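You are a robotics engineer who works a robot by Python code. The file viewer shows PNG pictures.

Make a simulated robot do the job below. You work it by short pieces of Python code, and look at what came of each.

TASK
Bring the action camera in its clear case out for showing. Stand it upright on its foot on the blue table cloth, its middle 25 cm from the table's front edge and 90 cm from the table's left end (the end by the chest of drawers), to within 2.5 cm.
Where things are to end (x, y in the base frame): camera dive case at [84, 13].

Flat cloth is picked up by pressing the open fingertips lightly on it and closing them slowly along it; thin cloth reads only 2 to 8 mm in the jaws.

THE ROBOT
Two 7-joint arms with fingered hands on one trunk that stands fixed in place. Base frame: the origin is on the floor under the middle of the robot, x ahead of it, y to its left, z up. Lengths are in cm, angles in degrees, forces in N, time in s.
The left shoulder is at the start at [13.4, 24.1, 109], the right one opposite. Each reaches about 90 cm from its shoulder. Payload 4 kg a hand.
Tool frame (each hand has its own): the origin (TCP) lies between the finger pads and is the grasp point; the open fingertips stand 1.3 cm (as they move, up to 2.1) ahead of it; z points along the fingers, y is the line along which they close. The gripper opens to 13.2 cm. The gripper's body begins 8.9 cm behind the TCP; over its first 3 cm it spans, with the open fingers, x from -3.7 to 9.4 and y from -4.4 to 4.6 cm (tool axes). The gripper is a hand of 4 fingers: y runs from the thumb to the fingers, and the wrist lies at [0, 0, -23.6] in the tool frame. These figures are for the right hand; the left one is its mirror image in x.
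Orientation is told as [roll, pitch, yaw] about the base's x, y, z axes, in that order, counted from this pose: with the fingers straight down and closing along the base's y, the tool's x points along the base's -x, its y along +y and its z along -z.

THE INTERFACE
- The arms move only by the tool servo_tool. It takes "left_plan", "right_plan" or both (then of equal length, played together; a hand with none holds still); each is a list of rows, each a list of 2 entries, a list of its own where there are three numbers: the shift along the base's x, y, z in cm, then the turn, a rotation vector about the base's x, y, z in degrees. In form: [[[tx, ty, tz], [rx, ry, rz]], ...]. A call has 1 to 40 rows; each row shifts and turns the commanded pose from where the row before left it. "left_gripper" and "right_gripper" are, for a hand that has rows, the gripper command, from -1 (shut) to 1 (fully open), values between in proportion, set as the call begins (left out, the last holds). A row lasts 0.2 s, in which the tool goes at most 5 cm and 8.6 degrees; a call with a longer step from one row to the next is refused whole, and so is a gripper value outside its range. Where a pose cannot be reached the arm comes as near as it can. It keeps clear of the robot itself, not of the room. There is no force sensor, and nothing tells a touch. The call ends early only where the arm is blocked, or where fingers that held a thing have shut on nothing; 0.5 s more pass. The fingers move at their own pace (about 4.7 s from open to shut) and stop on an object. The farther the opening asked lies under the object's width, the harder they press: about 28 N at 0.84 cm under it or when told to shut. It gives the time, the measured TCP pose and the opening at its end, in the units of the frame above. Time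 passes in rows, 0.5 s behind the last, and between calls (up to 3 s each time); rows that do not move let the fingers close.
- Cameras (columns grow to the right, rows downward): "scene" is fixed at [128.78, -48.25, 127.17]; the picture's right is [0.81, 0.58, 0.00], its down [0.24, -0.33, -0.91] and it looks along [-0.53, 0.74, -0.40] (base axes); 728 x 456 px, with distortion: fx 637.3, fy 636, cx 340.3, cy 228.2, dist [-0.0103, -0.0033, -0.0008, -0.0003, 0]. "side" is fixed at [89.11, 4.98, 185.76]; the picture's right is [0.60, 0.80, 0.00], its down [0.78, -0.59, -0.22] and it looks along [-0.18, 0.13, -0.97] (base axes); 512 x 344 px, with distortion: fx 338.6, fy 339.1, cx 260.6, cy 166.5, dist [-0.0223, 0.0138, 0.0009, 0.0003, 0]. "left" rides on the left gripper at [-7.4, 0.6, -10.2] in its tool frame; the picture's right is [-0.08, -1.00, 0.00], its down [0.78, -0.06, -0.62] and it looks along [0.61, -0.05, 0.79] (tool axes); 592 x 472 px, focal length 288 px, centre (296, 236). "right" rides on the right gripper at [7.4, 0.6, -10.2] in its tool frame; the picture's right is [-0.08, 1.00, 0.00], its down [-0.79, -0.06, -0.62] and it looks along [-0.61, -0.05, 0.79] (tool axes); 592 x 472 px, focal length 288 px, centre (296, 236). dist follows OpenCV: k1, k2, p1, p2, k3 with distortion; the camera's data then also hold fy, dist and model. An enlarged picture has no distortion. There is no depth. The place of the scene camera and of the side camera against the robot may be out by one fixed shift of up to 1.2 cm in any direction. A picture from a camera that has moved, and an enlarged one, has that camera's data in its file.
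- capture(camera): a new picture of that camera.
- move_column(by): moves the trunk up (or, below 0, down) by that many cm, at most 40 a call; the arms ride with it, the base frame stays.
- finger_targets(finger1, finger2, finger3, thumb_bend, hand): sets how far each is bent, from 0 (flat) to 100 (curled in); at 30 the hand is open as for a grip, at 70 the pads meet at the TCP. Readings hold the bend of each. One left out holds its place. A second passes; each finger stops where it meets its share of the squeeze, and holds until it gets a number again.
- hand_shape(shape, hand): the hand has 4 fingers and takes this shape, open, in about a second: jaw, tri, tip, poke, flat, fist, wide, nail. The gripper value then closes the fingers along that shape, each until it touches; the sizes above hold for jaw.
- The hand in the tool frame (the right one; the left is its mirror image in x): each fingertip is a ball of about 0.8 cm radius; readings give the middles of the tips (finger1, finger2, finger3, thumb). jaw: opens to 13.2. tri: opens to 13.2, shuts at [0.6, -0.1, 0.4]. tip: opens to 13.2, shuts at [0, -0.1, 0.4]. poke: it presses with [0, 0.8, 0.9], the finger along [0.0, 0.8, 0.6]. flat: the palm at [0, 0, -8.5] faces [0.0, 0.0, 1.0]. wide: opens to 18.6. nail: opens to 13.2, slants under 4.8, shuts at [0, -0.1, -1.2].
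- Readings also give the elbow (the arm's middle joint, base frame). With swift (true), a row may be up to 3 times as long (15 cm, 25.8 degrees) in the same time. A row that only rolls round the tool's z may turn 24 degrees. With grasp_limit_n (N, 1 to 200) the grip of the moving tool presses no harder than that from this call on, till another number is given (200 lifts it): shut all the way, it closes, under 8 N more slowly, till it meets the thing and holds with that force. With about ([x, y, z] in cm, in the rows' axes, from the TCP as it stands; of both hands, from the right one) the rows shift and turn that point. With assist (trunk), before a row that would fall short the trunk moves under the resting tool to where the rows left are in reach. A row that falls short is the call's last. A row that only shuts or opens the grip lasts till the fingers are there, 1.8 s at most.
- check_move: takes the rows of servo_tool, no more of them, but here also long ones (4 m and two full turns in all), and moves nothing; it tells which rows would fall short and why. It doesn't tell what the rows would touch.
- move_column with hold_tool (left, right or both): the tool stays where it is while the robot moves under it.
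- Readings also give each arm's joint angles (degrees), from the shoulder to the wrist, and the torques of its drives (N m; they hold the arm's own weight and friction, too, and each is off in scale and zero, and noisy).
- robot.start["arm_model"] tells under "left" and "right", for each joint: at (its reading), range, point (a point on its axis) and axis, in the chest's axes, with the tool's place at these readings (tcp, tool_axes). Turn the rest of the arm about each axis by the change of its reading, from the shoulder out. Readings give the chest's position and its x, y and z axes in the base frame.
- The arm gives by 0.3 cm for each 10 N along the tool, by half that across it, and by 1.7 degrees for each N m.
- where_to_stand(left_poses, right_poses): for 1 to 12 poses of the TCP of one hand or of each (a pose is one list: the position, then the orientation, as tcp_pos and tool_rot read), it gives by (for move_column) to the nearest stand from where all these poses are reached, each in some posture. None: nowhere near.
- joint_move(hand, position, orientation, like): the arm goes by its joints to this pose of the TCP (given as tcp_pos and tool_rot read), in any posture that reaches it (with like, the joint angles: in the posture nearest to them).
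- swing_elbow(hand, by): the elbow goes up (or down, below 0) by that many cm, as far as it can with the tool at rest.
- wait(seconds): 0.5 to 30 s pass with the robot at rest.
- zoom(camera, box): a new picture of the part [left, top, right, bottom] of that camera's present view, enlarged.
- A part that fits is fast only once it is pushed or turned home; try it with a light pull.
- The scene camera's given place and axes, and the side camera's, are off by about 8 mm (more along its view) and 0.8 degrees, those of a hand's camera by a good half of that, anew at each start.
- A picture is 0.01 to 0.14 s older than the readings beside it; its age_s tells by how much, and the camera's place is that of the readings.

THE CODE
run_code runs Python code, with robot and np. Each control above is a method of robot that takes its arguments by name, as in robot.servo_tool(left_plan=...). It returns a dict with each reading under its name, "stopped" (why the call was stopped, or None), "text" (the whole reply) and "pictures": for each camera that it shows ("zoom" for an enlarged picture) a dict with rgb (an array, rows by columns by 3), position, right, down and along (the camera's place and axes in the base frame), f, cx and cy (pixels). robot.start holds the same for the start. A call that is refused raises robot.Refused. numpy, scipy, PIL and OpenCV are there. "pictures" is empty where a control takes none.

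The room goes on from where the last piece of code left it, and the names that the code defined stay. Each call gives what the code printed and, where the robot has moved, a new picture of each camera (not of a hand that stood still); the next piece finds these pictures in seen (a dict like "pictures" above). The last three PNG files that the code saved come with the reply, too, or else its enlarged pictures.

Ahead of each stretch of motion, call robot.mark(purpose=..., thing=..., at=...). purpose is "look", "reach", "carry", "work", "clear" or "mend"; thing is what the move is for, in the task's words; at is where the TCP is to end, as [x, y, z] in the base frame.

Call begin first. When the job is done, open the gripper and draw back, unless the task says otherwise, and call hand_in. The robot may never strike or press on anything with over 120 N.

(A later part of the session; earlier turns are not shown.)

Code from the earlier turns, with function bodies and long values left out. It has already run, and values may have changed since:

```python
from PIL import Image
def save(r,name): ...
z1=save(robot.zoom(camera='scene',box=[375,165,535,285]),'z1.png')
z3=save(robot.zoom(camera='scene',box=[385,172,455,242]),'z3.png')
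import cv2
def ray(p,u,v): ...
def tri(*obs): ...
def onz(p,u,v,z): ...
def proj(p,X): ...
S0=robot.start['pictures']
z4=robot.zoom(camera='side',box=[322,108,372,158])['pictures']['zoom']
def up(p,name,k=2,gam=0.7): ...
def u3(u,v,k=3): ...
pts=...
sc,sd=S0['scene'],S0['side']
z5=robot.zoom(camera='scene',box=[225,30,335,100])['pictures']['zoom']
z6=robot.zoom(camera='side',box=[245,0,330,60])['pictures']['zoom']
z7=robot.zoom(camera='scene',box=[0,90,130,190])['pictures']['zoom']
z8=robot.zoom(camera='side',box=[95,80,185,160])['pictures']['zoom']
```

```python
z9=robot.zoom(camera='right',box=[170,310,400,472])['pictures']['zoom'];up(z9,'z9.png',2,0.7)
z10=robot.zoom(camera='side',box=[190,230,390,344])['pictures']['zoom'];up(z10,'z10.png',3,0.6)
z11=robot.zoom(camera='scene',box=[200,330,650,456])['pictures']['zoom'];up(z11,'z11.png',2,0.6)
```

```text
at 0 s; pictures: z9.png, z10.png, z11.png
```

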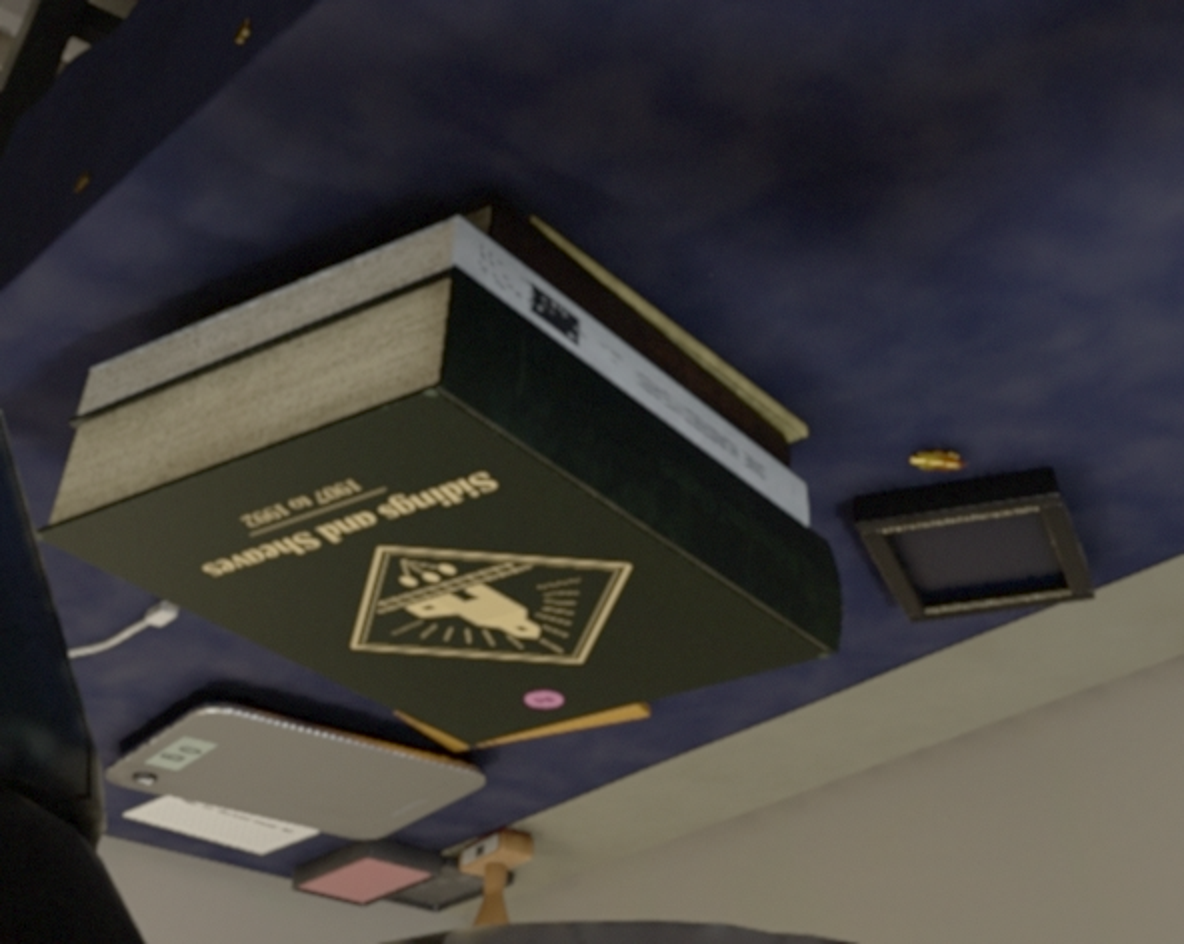

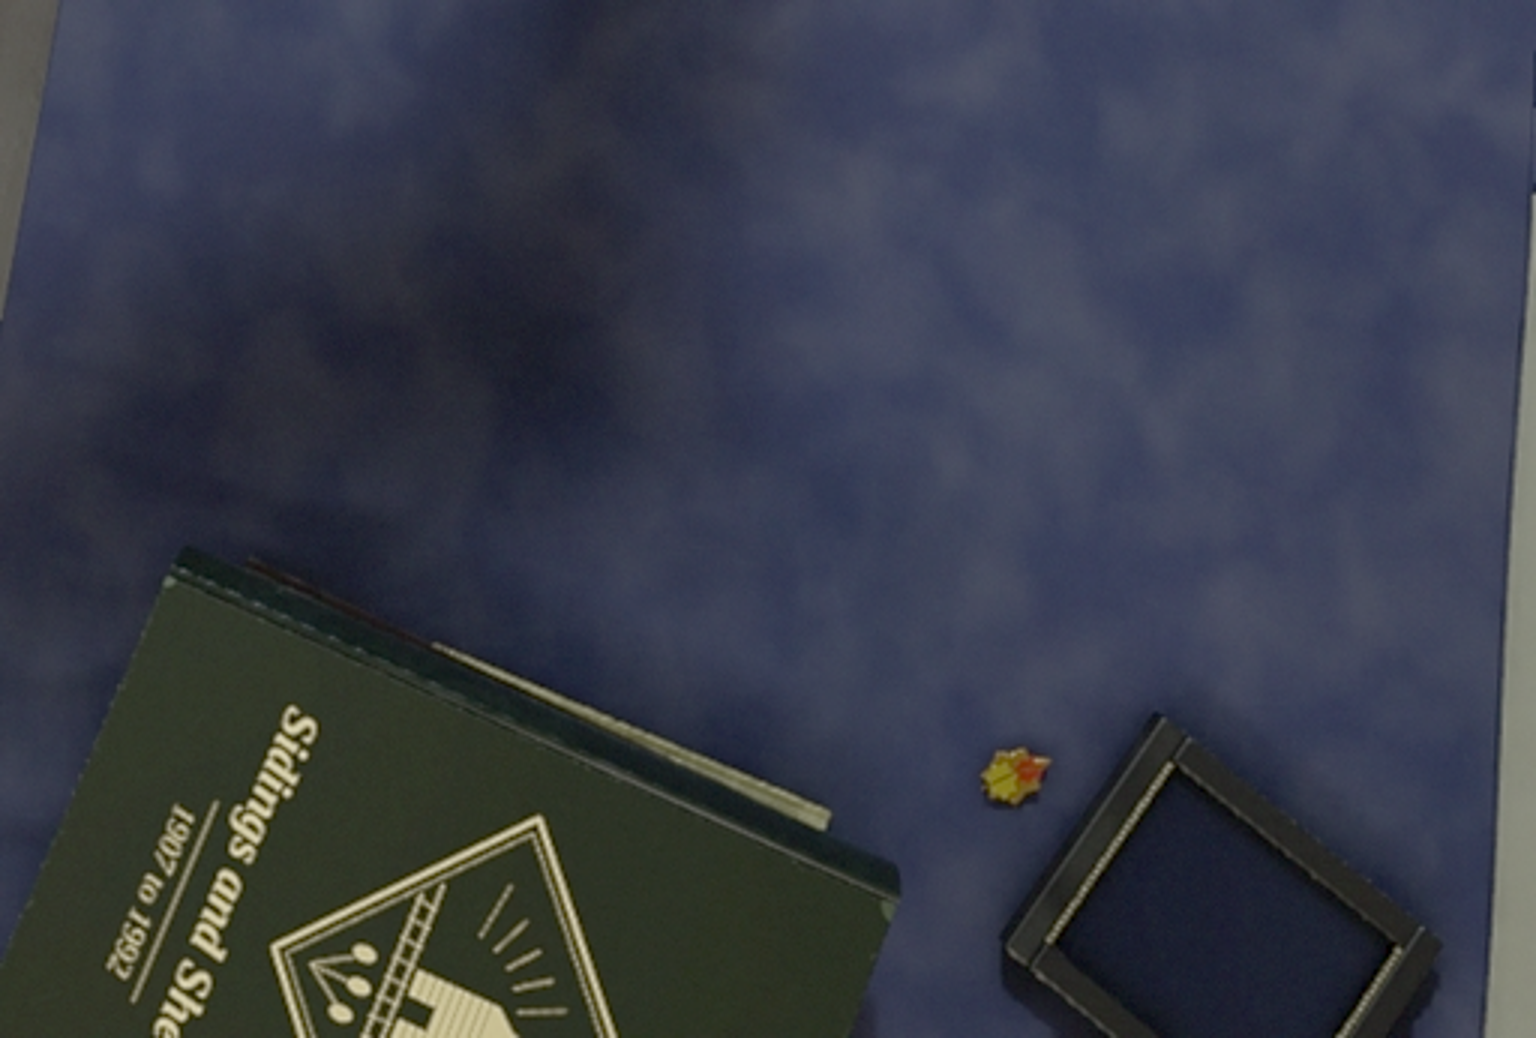

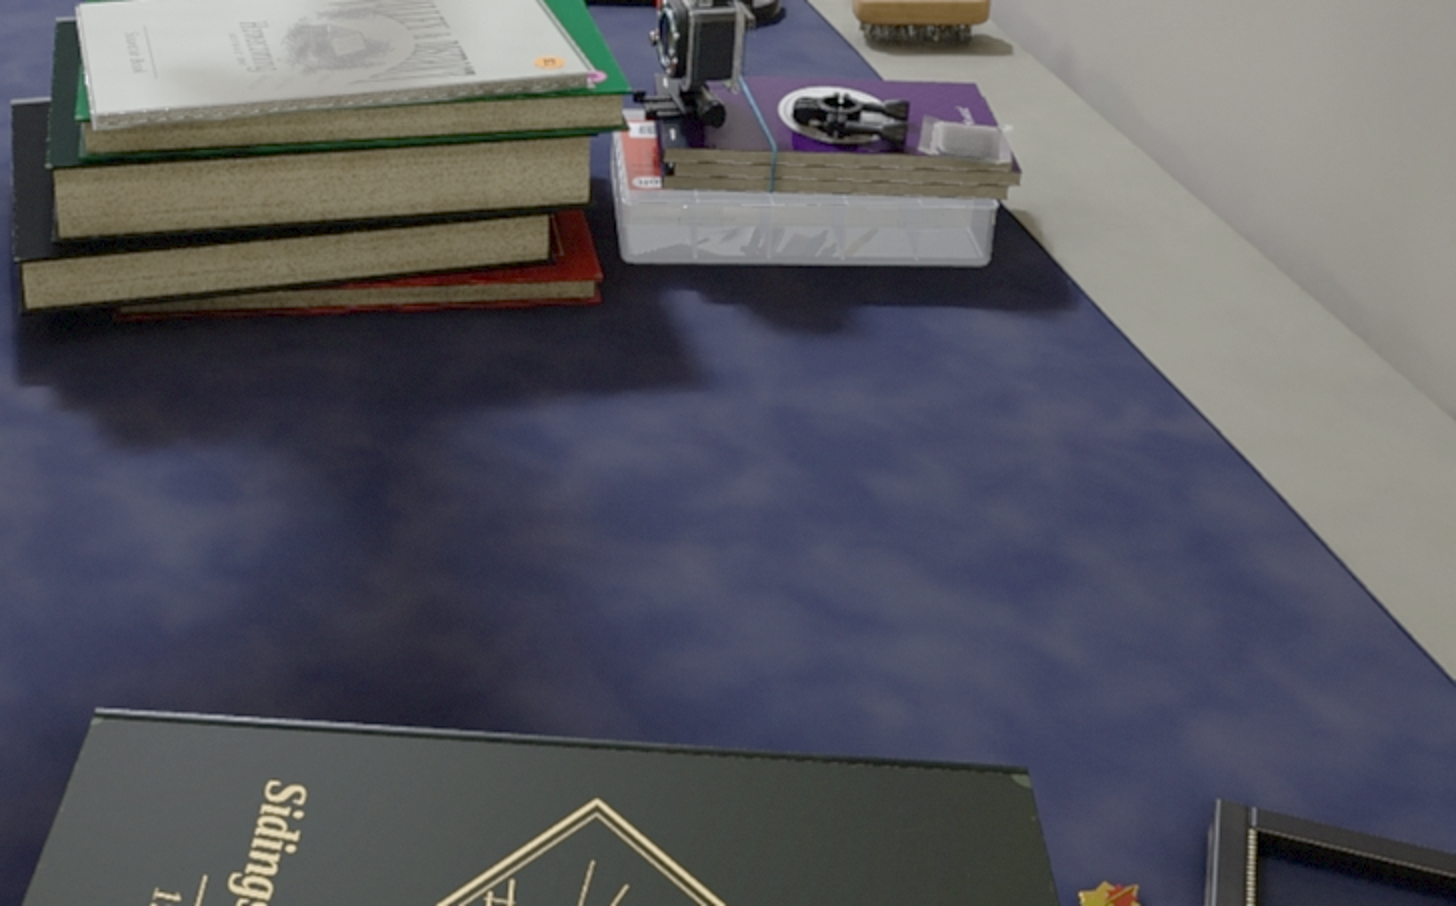

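```python
z12=robot.zoom(camera='scene',box=[180,140,420,290])['pictures']['zoom'];up(z12,'z12.png',2,0.7)
z13=robot.zoom(camera='side',box=[215,0,395,120])['pictures']['zoom'];up(z13,'z13.png',3,0.7)
z14=robot.zoom(camera='scene',box=[310,145,400,200])['pictures']['zoom'];up(z14,'z14.png',2,1)
```

```text
at 0 s; pictures: z12.png, z13.png, z14.png
```

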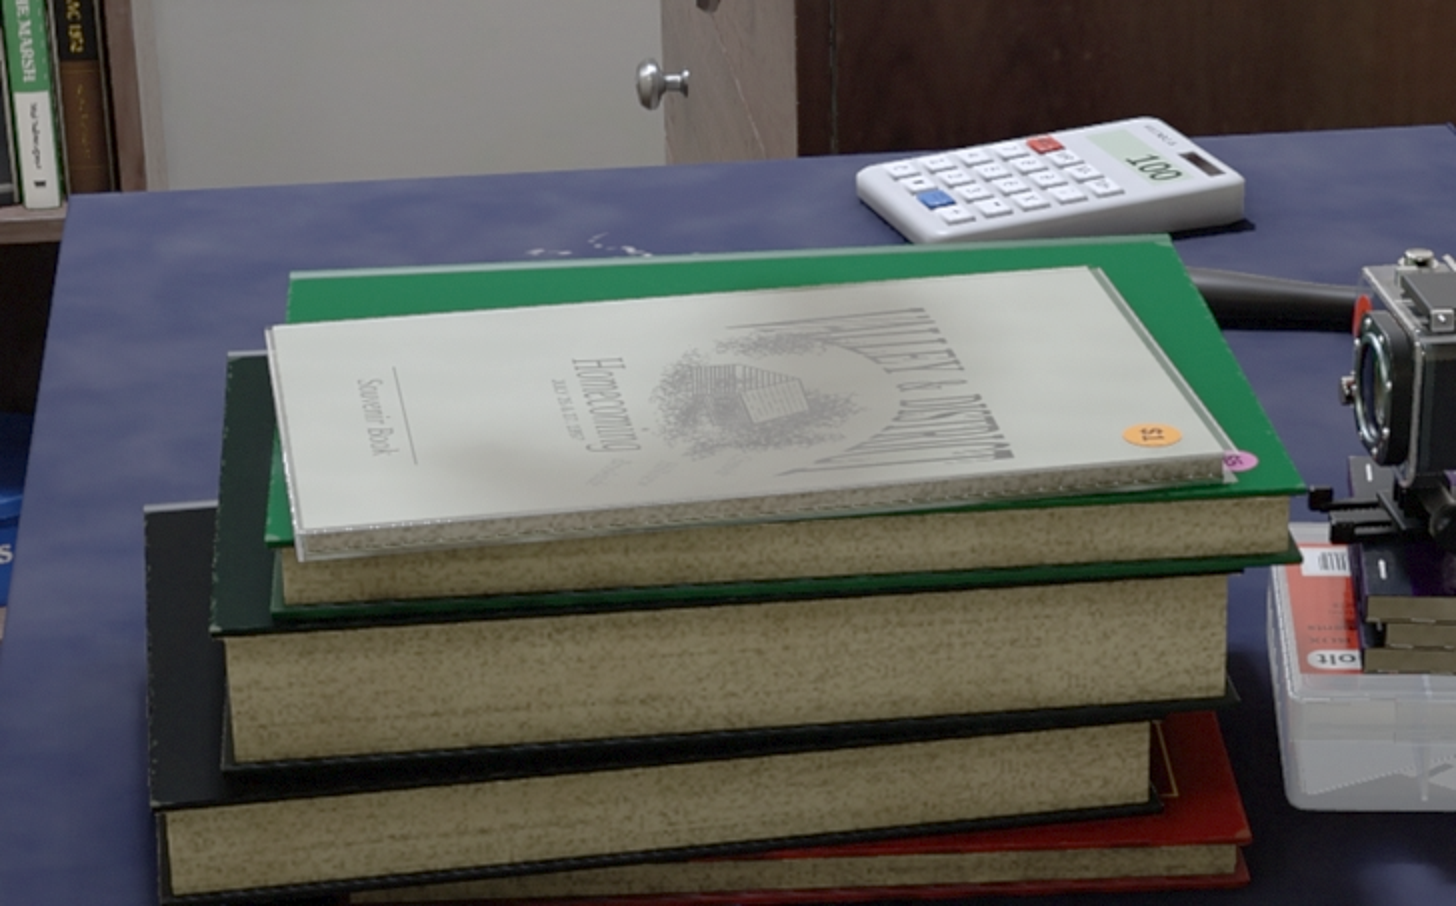

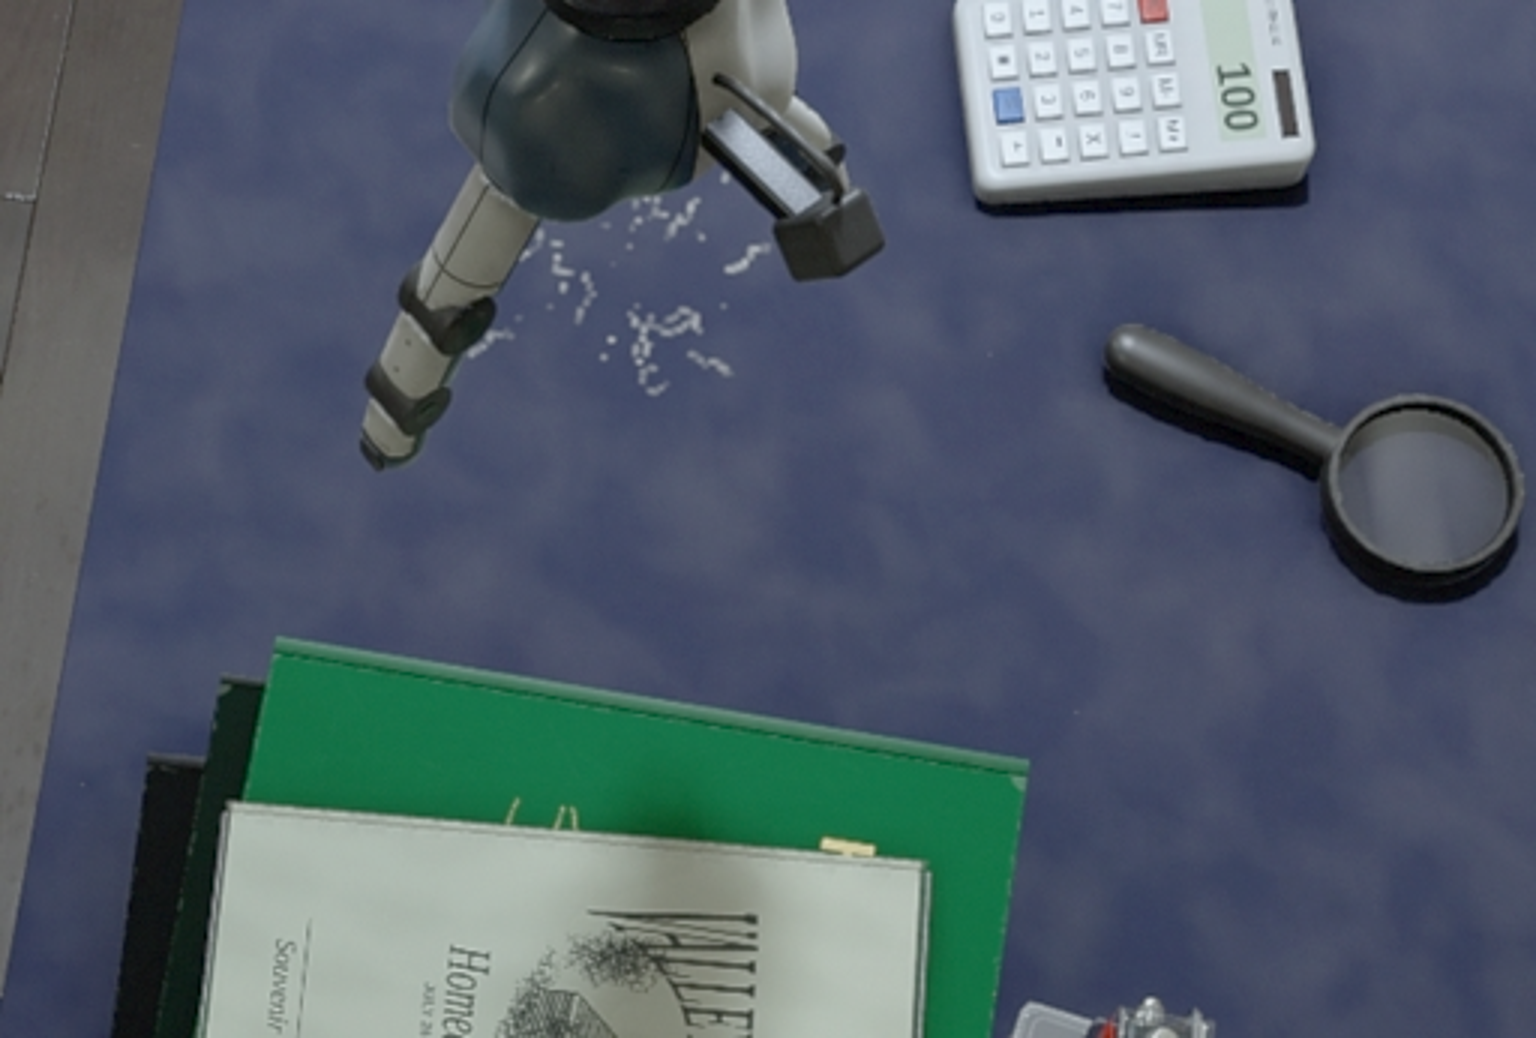

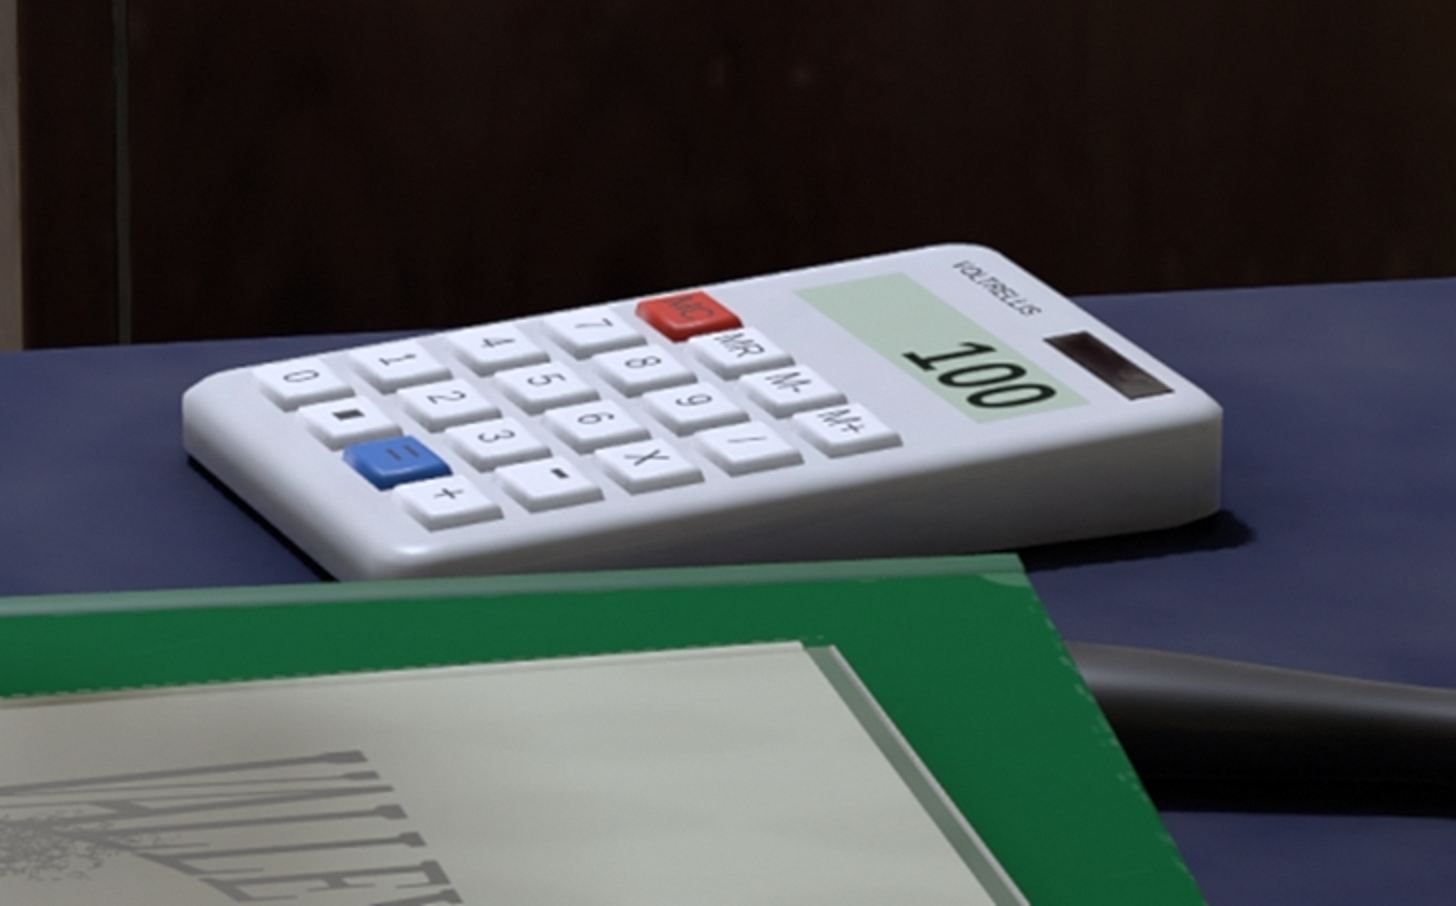

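```python
from scipy.optimize import least_squares
from scipy.spatial.transform import Rotation as Ro
R0=np.diag([-1.,1,-1])
def Rtool(rpy): return Ro.from_euler('xyz',rpy,degrees=True).as_matrix()@R0
def rpy(R): return Ro.from_matrix(R@R0.T).as_euler('xyz',degrees=True)
def tips(r,h): return np.array(r[h+'_tcp_pos'])+np.array(r[h+'_fingertips'])@Rtool(r[h+'_tool_rot']).T
TL,TR=tips(robot.start,'left'),tips(robot.start,'right');print(TL,TR)
def O(cam,p,u,v,k=1,s=1.0): return (cam,p,*u3(u,v,k),s)
L0=S0['left']
known=[(TL[3],O('scene',z5,308,755,2)),(TL[0],O('scene',z5,1108,620,2)),(TL[1],O('scene',z5,988,604,2)),(TL[2],O('scene',z5,870,588,2)),
(TL[3],O('side',z6,210,582,2)),
(TR[3],O('scene',z7,122,708,2)),(TR[2],O('scene',z7,1094,512,2)),(TR[1],O('scene',z7,1004,490,2)),(TR[0],O('scene',z7,920,469,2)),
(TR[3],O('side',z8,460,812,3)),(TR[2],O('side',z8,1146,466,3)),
]
P={
'top button':[O('scene',z3,658,128,2),O('side',z4,868,266,3)],
'latch ff':[O('scene',z3,622,173,2),O('side',z4,799,342,3)],
'latch bf':[O('scene',z3,838,163,2),O('side',z4,1016,371,3)],
'latch bn':[O('scene',z3,904,236,2),O('side',z4,1000,581,3)],
'latch fn':[O('scene',z3,680,246,2),O('side',z4,782,552,3)],
'$1':[O('scene',z3,85,518,2),O('side',z4,108,741,3)],
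'g nr':[O('scene',z3,414,634,2),O('side',z4,346,952,3)],
'staple':[O('scene',z3,578,806,2),O('side',z4,566,743,3)],
'front button':[O('scene',z3,498,423,2),O('side',z4,655,348,3)],
'prong far':[O('scene',z3,445,630,2),O('side',z4,555,434,3)],
'ring':[O('scene',z3,1252,675,2),O('side',z4,1200,826,3)],
'nb corner':[O('scene',z3,545,863,2),O('side',z4,492,843,3)],
'g fr':[O('scene',z12,1168,236,2),O('side',z13,1028,762,3)],
'g fl':[O('scene',z12,291,273,2),O('side',z13,277,639,3),O('left',L0,757,326,2,3)],
'w fl':[O('scene',z12,271,326,2),O('side',z13,229,802,3),O('left',L0,892,251,2,2)],
'w fr':[O('scene',z12,1089,266,2),O('side',z13,924,861,3)],
'line':[O('scene',z12,392,367,2),O('side',z13,310,919,3,2),O('left',L0,951,127,2)],
'blue key':[O('scene',z14,396,455,2),O('side',z13,1008,104,3),O('left',L0,108,300,2)],
'plus key':[O('scene',z14,447,495,2),O('side',z13,1014,148,3),O('left',L0,113,277,2)],
'red key':[O('scene',z14,688,308,2),O('side',z13,1154,8,3)],
'tcorner':[O('scene',z12,70,195,2),O('left',L0,417,601,2,2)],
'crumb':[O('side',z6,660,491,2),O('left',L0,350,283,2,1.5)],
'crumb2':[O('side',z6,660,353,2),O('left',L0,319,329,2,1.5)],
'gold':[O('side',z13,518,799,3),O('left',L0,741,92,2)],
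'diamond':[O('scene',z11,597,798,2),O('side',z10,541,814,3),O('right',z9,633,563,2)],
'diamond2':[O('side',z10,269,945,3),O('right',z9,377,545,2)],
'sid l':[O('scene',z11,94,719,2),O('side',z10,167,577,3),O('right',z9,436,391,2)],
'sid r':[O('scene',z11,1030,775,2),O('side',z10,897,903,3),O('right',z9,829,656,2)],
'sid line':[O('scene',z11,206,875,2),O('side',z10,218,801,3),O('right',z9,386,488,2)],
'pin':[O('scene',z11,1109,897,2,2),O('side',z10,1013,776,3),O('right',z9,936,460,2)],
'frame':[O('scene',z11,1252,828,2),O('side',z10,1173,762,3),O('right',z9,1038,508,2,2)],
}
planes=[['g nr','g fr','g fl','gold'],['$1','w fl','w fr','line'],['tcorner','crumb','crumb2'],['diamond','diamond2','sid l','sid r','sid line'],['staple','nb corner']]
cams=['scene','side','left','right']
def corr(p,c):
    M=np.array([p['right'],p['down'],p['along']],float).T
    q={k:v for k,v in p.items()}
    q['position']=np.array(p['position'])+M@c[:3]
    M2=M@Ro.from_rotvec(np.radians(c[3:])).as_matrix()
    q['right'],q['down'],q['along']=M2.T
    return q
def BA():
    global C,X
    names=list(P)
    X0=np.array([tri(*[(o[1],o[2],o[3]) for o in P[n]])[0] for n in names])
    sig={'scene':0.0006,'side':0.0007,'left':0.0025,'right':0.002}
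    def res(x,rep=False):
        C=dict(zip(cams,x[:24].reshape(4,6)));X=dict(zip(names,x[24:].reshape(-1,3)));r=[]
        for c in cams:
            r+=list(C[c]/(np.array([.8,.8,1.1,.6,.6,.6]) if c in('scene','side') else np.array([.3,.3,.4,.35,.35,.35])))
        for Xk,(c,p,u,v,s) in known:
            e=(proj(corr(p,C[c]),Xk)-[u,v])/p['f']/((0.001 if c in('scene','side') else 0.008)*s);r+=list(e)
            if rep: print('known',c,e.round(1))
        for n in names:
            es=[]
            for c,p,u,v,s in P[n]:
                e=(proj(corr(p,C[c]),X[n])-[u,v])/p['f']/(sig[c]*s);r+=list(e);es.append(round(float(np.linalg.norm(e)),1))
            if rep: print(n,X[n].round(2),es)
        for pl in planes:
            z=np.array([X[n][2] for n in pl]);r+=list((z-z.mean())/0.1)
        return np.array(r)
    s=least_squares(res,np.r_[np.zeros(24),X0.ravel()],loss='soft_l1')
    res(s.x,True)
    C=dict(zip(cams,s.x[:24].reshape(4,6)));X=dict(zip(names,s.x[24:].reshape(-1,3)))
    for c in cams: print(c,C[c].round(2))
BA()
```

```text
[[ 51.73292943  50.35602682 105.93      ]
 [ 49.42284568  50.3100586  105.86      ]
 [ 47.2027967   50.28393328 105.93      ]
 [ 49.45668311  35.31997671 105.97      ]] [[ 43.68703729   5.87512536 101.75703303]
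 [ 45.90712108   5.8290525  101.78712025]
 [ 48.17706514   5.86308411 101.82706783]
 [ 45.96309142  -9.05081491 101.83309071]]
known scene [-0.1 -0.4]
known scene [-0.1 -0.4]
known scene [-0.3  0.3]
known scene [ 0.1 -0.1]
known side [ 0.1 -0.6]
known scene [-0.   0.8]
known scene [-0.2 -0.4]
known scene [0.3 0.1]
known scene [1.3 0.3]
known side [-0.1 -0.7]
known side [-0.5  1. ]
top button [76.65 48.92 89.92] [0.2, 0.2]
latch ff [76.91 47.46 89.72] [0.2, 0.2]
latch bf [79.11 49.68 89.69] [0.1, 0.1]
latch bn [81.37 47.38 89.75] [0.4, 0.4]
latch fn [79.16 45.14 89.8 ] [0.5, 0.5]
$1 [75.29 36.3  87.79] [0.1, 0.1]
g nr [79.73 37.32 86.9 ] [0.3, 0.3]
staple [78.72 43.78 81.9 ] [0.3, 0.3]
front button [75.14 47.45 85.61] [0.2, 0.2]
prong far [74.9  46.57 82.68] [0.1, 0.1]
ring [85.71 50.08 83.41] [0.4, 0.4]
nb corner [79.29 41.85 81.89] [0.0, 0.0]
g fr [64.91 53.33 86.94] [0.4, 0.3]
g fl [44.07 33.96 86.94] [0.2, 0.2, 0.5]
w fl [48.71 28.45 87.76] [0.5, 1.0, 0.7]
w fr [65.81 47.34 87.78] [0.2, 0.1]
line [54.12 28.02 87.76] [0.1, 0.1, 0.0]
blue key [38.12 77.45 76.77] [0.3, 0.6, 0.7]
plus key [39.93 76.3  76.78] [0.3, 0.4, 0.1]
red key [38.4  85.31 77.26] [0.3, 0.3]
tcorner [ 4.4  59.58 75.21] [0.1, 0.2]
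crumb [40.32 60.38 75.21] [0.4, 0.9]
crumb2 [36.43 63.48 75.21] [0.2, 0.4]
gold [54.63 37.24 86.92] [0.2, 0.1]
diamond [104.63  -6.49  84.84] [0.1, 0.2, 0.3]
diamond2 [102.26 -16.91  84.81] [0.1, 0.3]
sid l [ 89.88 -12.58  84.82] [0.3, 1.0, 1.1]
sid r [114.77   1.93  84.85] [0.3, 0.7, 1.1]
sid line [ 97.23 -15.59  84.84] [0.1, 0.2, 0.5]
pin [116.18   8.24  75.82] [0.7, 0.4, 2.0]
frame [119.35  13.53  76.63] [0.3, 0.5, 0.1]
scene [ 0.06 -0.24 -0.32  0.76  0.25  0.  ]
side [ 0.09 -0.32  0.35  0.03  0.1   0.01]
left [-0.18  0.34 -0.02 -0.07 -0.29 -0.02]
right [ 0.02 -0.11  0.04  0.01  0.28 -0.11]
at 0 s; pictures: none, as the robot has not moved
```

```python
Z3,Z4=corr(z3,C['scene']),corr(z4,C['side']);SC,SD=corr(sc,C['scene']),corr(sd,C['side'])
th=np.radians(44.8);A=np.array([np.cos(th),np.sin(th),0]);B=np.array([-np.sin(th),np.cos(th),0]);org=np.array([78.3,47.6,0])
def ab(X): d=np.array(X)-org;return np.array([d@A,d@B,d[2]]).round(2)
def W(a,b,z): return org+a*A+b*B+[0,0,z]
for n in list(P)[:13]+['w fr']: print(n,ab(X[n]))
for n,(s,d) in {'top front far':((540,160),(765,190)),'top front near':((655,318),(733,585)),'screw near-mid':((592,415),(654,610)),'screw near-top':((576,317),(678,520)),'screw top':((548,280),(688,425)),'screw near low':((585,516),(630,641)),'hinge':((835,630),(828,722)),'knob end':((742,725),(712,790)),'prong near':((490,705),(535,597))}.items():
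    x,e=tri((Z3,*u3(*s,2)),(Z4,*u3(*d,3)));print(n,ab(x),e)
for n,(d,z) in {'door far top':((992,218),88.8),'door frame far':((945,192),89.1),'door frame near':((915,600),89),'lens hous top far front':((695,365),88.5),'lens hous top far back':((742,368),88.5),'side button':((840,170),87.5),'mid prong':((543,528),82.3)}.items():
    print(n,ab(onz(Z4,*u3(*d,3),z)))
def ona(p,u,v,a):
    o,d=ray(p,u,v);return ab(o+d*(a-(o-org)@A)/(d@A))
def onb(p,u,v,b):
    o,d=ray(p,u,v);return ab(o+d*(b-(o-org)@B)/(d@B))
# table edges
e=[onz(SD,*u3(u,v),75.2) for u,v in [(707,5),(620,500),(522,1025)]]+[onz(SC,*u3(u,v,2),75.2) for u,v in [(381,346),(340,625),(298,905)]]
print(np.array(e))
l=[onz(SC,*u3(u,v,2),75.2) for u,v in [(381,344),(640,331),(840,321)]];print(np.array(l))
E=np.array(e)[:,:2];m=E.mean(0);d=np.linalg.svd(E-m)[2][0];d*=np.sign(d[0]);n=np.array([-d[1],d[0]])
c0=m+d*((X['tcorner'][:2]-m)@d);print('dir',np.degrees(np.arctan2(d[1],d[0])),'goal',c0+90*d+25*n)
for poses in ([[78.3,47.6,88.6,0,0,-45],[78.3,47.6,98,0,0,-45],[84,13,82,0,0,-45],[84,13,96,0,0,-45]],):
    print(robot.where_to_stand(left_poses=poses)['text'])
print(robot.check_move(left_plan=[[[28.8,4.6,-8],[0,0,-45]],[[0,0,-10],[0,0,0]]])['text'])
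```

```text
top button [-0.24  2.1  89.92]
latch ff [-1.09  0.88 89.72]
latch bf [ 2.04  0.9  89.69]
latch bn [ 2.02 -2.32 89.75]
latch fn [-1.13 -2.35 89.8 ]
$1 [-10.1   -5.89  87.79]
g nr [-6.23 -8.3  86.9 ]
staple [-2.39 -3.01 81.9 ]
front button [-2.35  2.12 85.61]
prong far [-3.14  1.66 82.68]
ring [ 7.   -3.46 83.41]
nb corner [-3.35 -4.77 81.89]
g fr [-5.47 13.5  86.94]
w fr [-9.05  8.61 87.78]
top front far [-1.6   3.4  89.08] [0.04, 0.04]
top front near [-1.55 -2.62 88.89] [0.0, 0.0]
screw near-mid [-2.38 -2.7  87.56] [0.01, 0.01]
screw near-top [-2.37 -1.65 88.6 ] [0.01, 0.01]
screw top [-2.36 -0.18 88.61] [0.02, 0.02]
screw near low [-2.4 -2.7 86.1] [0.02, 0.02]
hinge [ 1.1  -2.92 84.26] [0.05, 0.05]
knob end [-0.4  -3.94 83.38] [0.01, 0.01]
prong near [-3.19 -1.01 82.64] [0.01, 0.01]
door far top [ 1.74  3.57 88.8 ]
door frame far [ 0.96  3.74 89.1 ]
door frame near [ 1.06 -2.51 89.  ]
lens hous top far front [-2.3   0.79 88.5 ]
lens hous top far back [-1.62  0.85 88.5 ]
side button [-0.23  4.55 87.5 ]
mid prong [-3.12  0.25 82.3 ]
[[ 11.77  51.62  75.2 ]
 [ 57.76   6.22  75.2 ]
 [ 95.93 -32.51  75.2 ]
 [  4.58  59.23  75.2 ]
 [ 55.8    7.97  75.2 ]
 [ 78.2  -14.55  75.2 ]]
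[[  3.94  59.81  75.2 ]
 [ 28.29  84.27  75.2 ]
 [ 48.2  104.25  75.2 ]]
dir -45.02128801697059 goal [85.56105657 13.45149153]
by: None
left hand would fall short: row 1, 2 (row 1: the arm is stretched; short by 4.5 cm and 6.0 degrees; the last pose is in reach with the trunk moved by -5.0 cm; with assist the robot looks for a place from which the rows are in reach)
left fingertips at the last pose, as now bent (base frame): [[85.2, 51.2, 87.9], [83.5, 52.8, 87.9], [81.9, 54.4, 87.9], [72.9, 42.2, 88.0]]
at 0 s; pictures: scene, side
```

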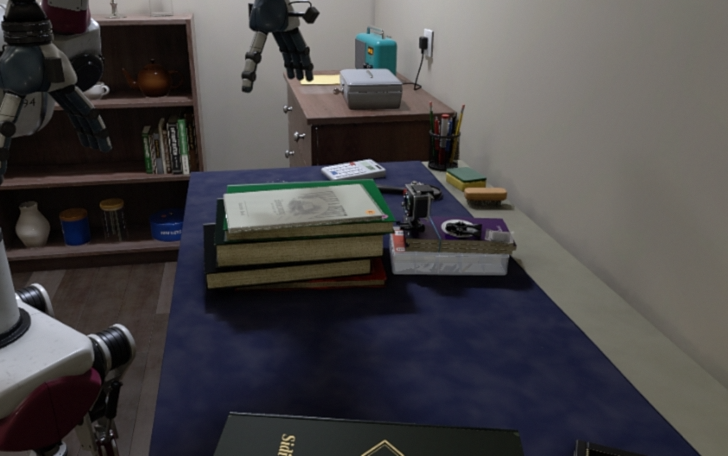

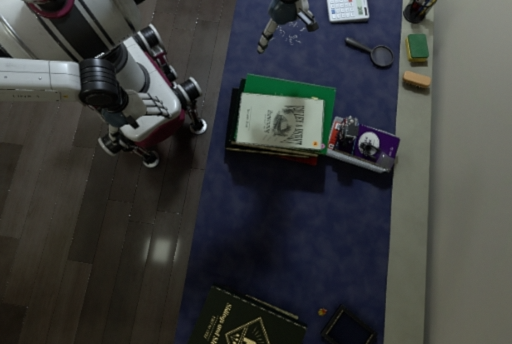

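```python
def Rg(yaw=-45.2,lean=0,tb=0):
    # lean: about closing axis, fingers towards -b ; tb: about b, fingers towards +a
    R=Rtool([0,0,yaw]); y=R[:,1]; x=R[:,0]
    return Ro.from_rotvec(-np.radians(tb)*x).as_matrix()@Ro.from_rotvec(-np.radians(lean)*y).as_matrix()@R
print(Rg(-45,20)[:,2],Rg(-45,0,10)[:,2])
for lean,tb in [(0,0),(10,0),(15,0),(20,0),(10,5)]:
    o=list(rpy(Rg(-45.2,lean,tb)))
    ps=[[78.3,47.2,88.6]+o,[78.3,47.2,94]+o,[84.6,13,82]+o,[84.6,13,90]+o]
    print(lean,tb,[robot.where_to_stand(left_poses=[p]).get('by') for p in ps],robot.where_to_stand(left_poses=ps)['text'])
```

```text
[ 0.24184476 -0.24184476 -0.93969262] [ 0.1227878   0.1227878  -0.98480775]
0 0 [None, None, None, None] by: None
10 0 [-10.0, None, -10.0, None] by: None
15 0 [-10.0, -10.0, -10.0, -10.0] by: -10.0
20 0 [-10.0, -10.0, -10.0, -10.0] by: -10.0
10 5 [-10.0, -10.0, -10.0, -10.0] by: -10.0
at 0 s; pictures: scene, side
```

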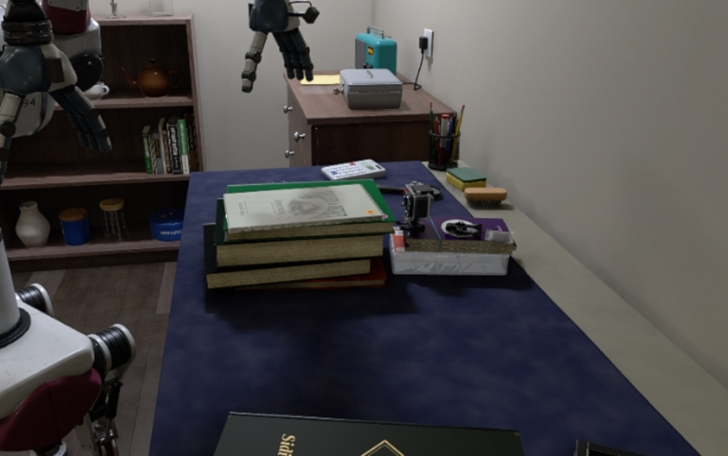

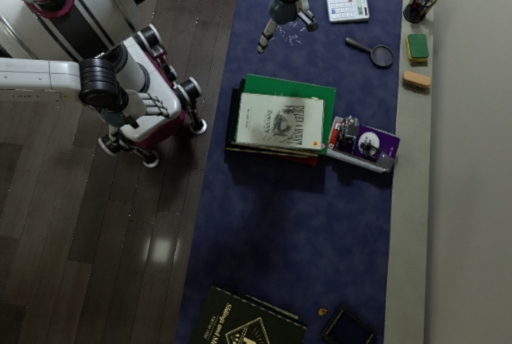

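```python
cur=robot.start
def rowto(p0,Ra,p1,Rb): return [list(map(float,np.array(p1)-p0)),list(map(float,np.degrees(Ro.from_matrix(Rb@Ra.T).as_rotvec())))]
p0=np.array(cur['left_tcp_pos']);Ra=Rtool(cur['left_tool_rot'])
for lean,tb in [(0,0),(10,0),(15,0),(20,0),(30,0),(15,8),(20,8),(25,5)]:
    R=Rg(-45.2,lean,tb)
    print('==',lean,tb)
    for p in ([78.3,47.2,88.6],[78.3,47.2,96],[84.6,13,92],[84.6,13,82]):
        print('  ',p,robot.check_move(left_plan=[rowto(p0,Ra,p,R)])['text'].split('\n')[0][:200])
```

```text
== 0 0
   [78.3, 47.2, 88.6] left hand would fall short: row 1 (row 1: the arm is stretched; short by 3.4 cm and 4.0 degrees; the last pose is in reach with the trunk moved by -5.0 cm; with assist the robot looks for a place from
   [78.3, 47.2, 96] left hand would fall short: row 1 (row 1: the arm is stretched; short by 4.0 cm and 6.0 degrees; the last pose is in reach with the trunk moved by -10.0 cm; with assist the robot looks for a place fro
   [84.6, 13, 92] left hand would fall short: row 1 (row 1: the arm is stretched; short by 8.0 cm and 8.0 degrees; no clear posture reaches the last pose from here; it does with the tool turned by [0.0, -30.0, 0.0] deg
   [84.6, 13, 82] left hand would fall short: row 1 (row 1: the arm is stretched; short by 7.9 cm and 7.0 degrees; the last pose is in reach with the trunk moved by -10.0 cm; with assist the robot looks for a place fro
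== 10 0
   [78.3, 47.2, 88.6] left hand would fall short: row 1 (row 1: the arm is stretched; short by 1.3 cm and 2.0 degrees; the last pose is in reach with the trunk moved by -5.0 cm; with assist the robot looks for a place from
   [78.3, 47.2, 96] left hand would fall short: row 1 (row 1: the arm is stretched; short by 2.1 cm and 3.0 degrees; the last pose is in reach with the trunk moved by -5.0 cm; with assist the robot looks for a place from
   [84.6, 13, 92] left hand would fall short: row 1 (row 1: the arm is stretched; short by 4.0 cm and 4.0 degrees; the last pose is in reach with the trunk moved by -5.0 cm; with assist the robot looks for a place from
   [84.6, 13, 82] left hand would fall short: row 1 (row 1: the arm is stretched; short by 3.6 cm and 3.0 degrees; the last pose is in reach with the trunk moved by -5.0 cm; with assist the robot looks for a place from
== 15 0
   [78.3, 47.2, 88.6] left hand would fall short: row 1 (row 1: the arm is stretched; short by 0.4 cm and 0.0 degrees; the last pose is in reach with the trunk moved by -10.0 cm; with assist the robot looks for a place fro
   [78.3, 47.2, 96] left hand would fall short: row 1 (row 1: the arm is stretched; short by 1.2 cm and 2.0 degrees; the last pose is in reach with the trunk moved by -5.0 cm; with assist the robot looks for a place from
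   [84.6, 13, 92] left hand would fall short: row 1 (row 1: the arm is stretched; short by 1.7 cm and 2.0 degrees; the last pose is in reach with the trunk moved by -5.0 cm; with assist the robot looks for a place from
   [84.6, 13, 82] left hand would fall short: row 1 (row 1: the arm is stretched; short by 1.5 cm and 1.0 degrees; the last pose is in reach with the trunk moved by -10.0 cm; with assist the robot looks for a place fro
== 20 0
   [78.3, 47.2, 88.6] every row is in reach
   [78.3, 47.2, 96] left hand would fall short: row 1 (row 1: the arm is stretched; short by 0.3 cm and 0.0 degrees; the last pose is in reach with the trunk moved by -5.0 cm; with assist the robot looks for a place from
   [84.6, 13, 92] every row is in reach
   [84.6, 13, 82] every row is in reach
== 30 0
   [78.3, 47.2, 88.6] every row is in reach
   [78.3, 47.2, 96] every row is in reach
   [84.6, 13, 92] every row is in reach
   [84.6, 13, 82] every row is in reach
== 15 8
   [78.3, 47.2, 88.6] every row is in reach
   [78.3, 47.2, 96] every row is in reach
   [84.6, 13, 92] every row is in reach
   [84.6, 13, 82] every row is in reach
== 20 8
   [78.3, 47.2, 88.6] every row is in reach
   [78.3, 47.2, 96] every row is in reach
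   [84.6, 13, 92] every row is in reach
   [84.6, 13, 82] every row is in reach
== 25 5
   [78.3, 47.2, 88.6] every row is in reach
   [78.3, 47.2, 96] every row is in reach
   [84.6, 13, 92] every row is in reach
   [84.6, 13, 82] every row is in reach
at 0 s; pictures: scene, side
```

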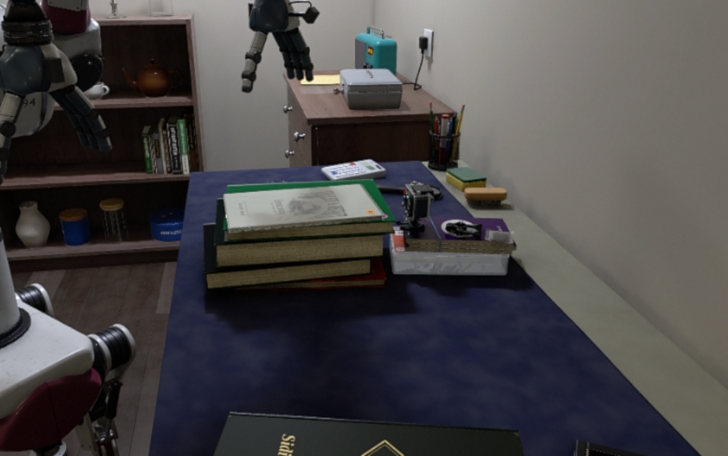

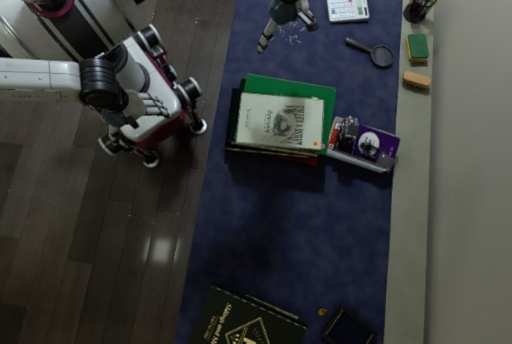

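```python
def ease(n): t=np.linspace(0,1,n+1);return t*t*(3-2*t)
def line(p0,Ra,p1,Rb,n):
    d=np.array(p1)-p0;rv=np.degrees(Ro.from_matrix(Rb@Ra.T).as_rotvec())
    return [[(d*s).tolist(),(rv*s).tolist()] for s in np.diff(ease(n))]
RG=Rg(-45.2,14,0)
p1=np.array([72.5,46.7,97.5])
plan=line(p0,Ra,p1,RG,12)
ck=robot.check_move(left_plan=plan)['text'];print(ck)
if ck.startswith('every row'):
    robot.mark(purpose='reach',thing='action camera in its clear case',at=[78.0,47.6,88.2])
    r=robot.servo_tool(left_plan=plan,left_gripper=-0.12);print(r['text'])
    cmd_p,cmd_R=p1,RG
```

```text
every row is in reach
left fingertips at the last pose, as now bent (base frame): [[79.4, 50.3, 97.5], [77.8, 51.9, 97.0], [76.3, 53.4, 96.4], [67.2, 41.3, 97.1]]
time: 2.8
left_tcp_pos: [72.55, 46.81, 97.35]
left_tool_rot: [-0.1, -13.6, -44.8]
left_finger_gap: 5.79
left_shape: jaw
left_bend: [53.0, 53.0, 53.0, 52.0]
left_fingertips: [[-2.34, 3.7, 0.48], [0.02, 3.67, 0.53], [2.28, 3.71, 0.48], [-0.01, -3.8, 0.27]]
left_joint angles: [143.3, 13.4, -32.8, 50.6, 34.5, -73.9, 6.5]
left_joint torques: [26.85, -3.27, -2.13, -4.22, 0.36, 0.23, -0.09]
left_elbow: [42.05, 33.61, 125.43]
right_tcp_pos: [45.94, -1.54, 102.32]
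right_tool_rot: [-0.1, 0.0, 0.1]
right_finger_gap: 13.17
right_shape: jaw
right_bend: [30.0, 30.0, 30.0, 30.0]
right_fingertips: [[2.24, 7.43, 0.54], [0.02, 7.38, 0.51], [-2.25, 7.41, 0.47], [-0.01, -7.5, 0.49]]
right_joint angles: [169.5, 9.9, 54.1, 109.6, -33.0, -63.5, -25.3]
right_joint torques: [10.21, 3.24, 4.07, -4.65, 0.2, -0.07, 0.03]
right_elbow: [32.06, -27.48, 137.99]
left joints allow a turn about the tool's z of: [200.0, -170.0]
trunk travel left (down, up): [-10.7, 24.4]
chest position: [11.56, 0.02, 109.67]
chest axes: [[0.9448, 0.0, -0.3277], [0.0, 1.0, -0.0001], [0.3277, 0.0001, 0.9448]]
at 3 s; pictures: scene, left, side
```

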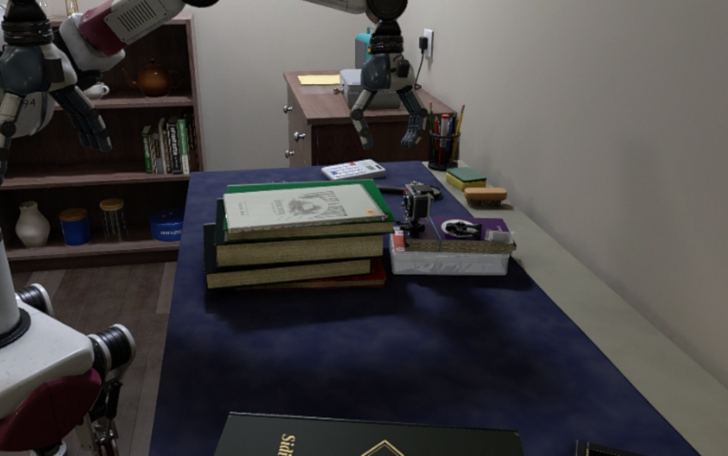

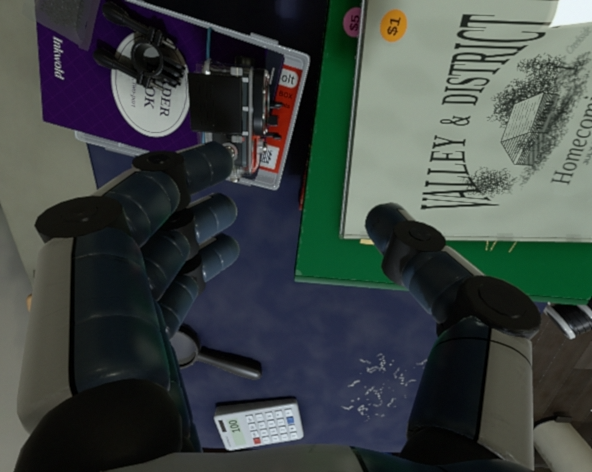

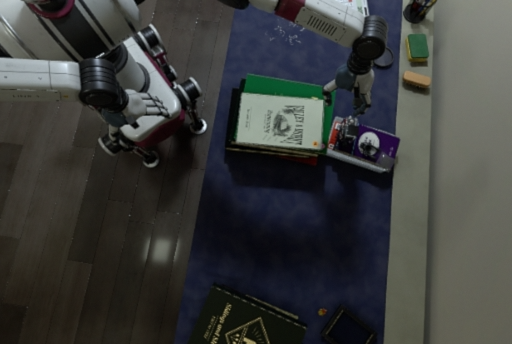

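```python
r1=r;L1=seen['left']
h1=robot.zoom(camera='left',box=[160,0,420,205])['pictures']['zoom']
s1=robot.zoom(camera='scene',box=[335,85,445,160])['pictures']['zoom']
from PIL import ImageDraw
def over(p,c,pts,name,k=2,gam=0.6):
    q=corr(p,C[c]);im=(255*(p['rgb']/255.)**gam).astype(np.uint8)
    im=Image.fromarray(im).resize((im.shape[1]*k,im.shape[0]*k),Image.BICUBIC);d=ImageDraw.Draw(im)
    for x in pts:
        u,v=(proj(q,x)+.5)*k-.5;d.line([u-6,v,u+6,v],fill=(0,255,255));d.line([u,v-6,u,v+6],fill=(0,255,255))
    im.save(name)
over(h1,'left',list(X.values())[:14]+list(tips(r,'left')),'h1.png')
over(s1,'scene',tips(r,'left'),'s1.png')
```

```text
at 3 s; pictures: h1.png, s1.png
```

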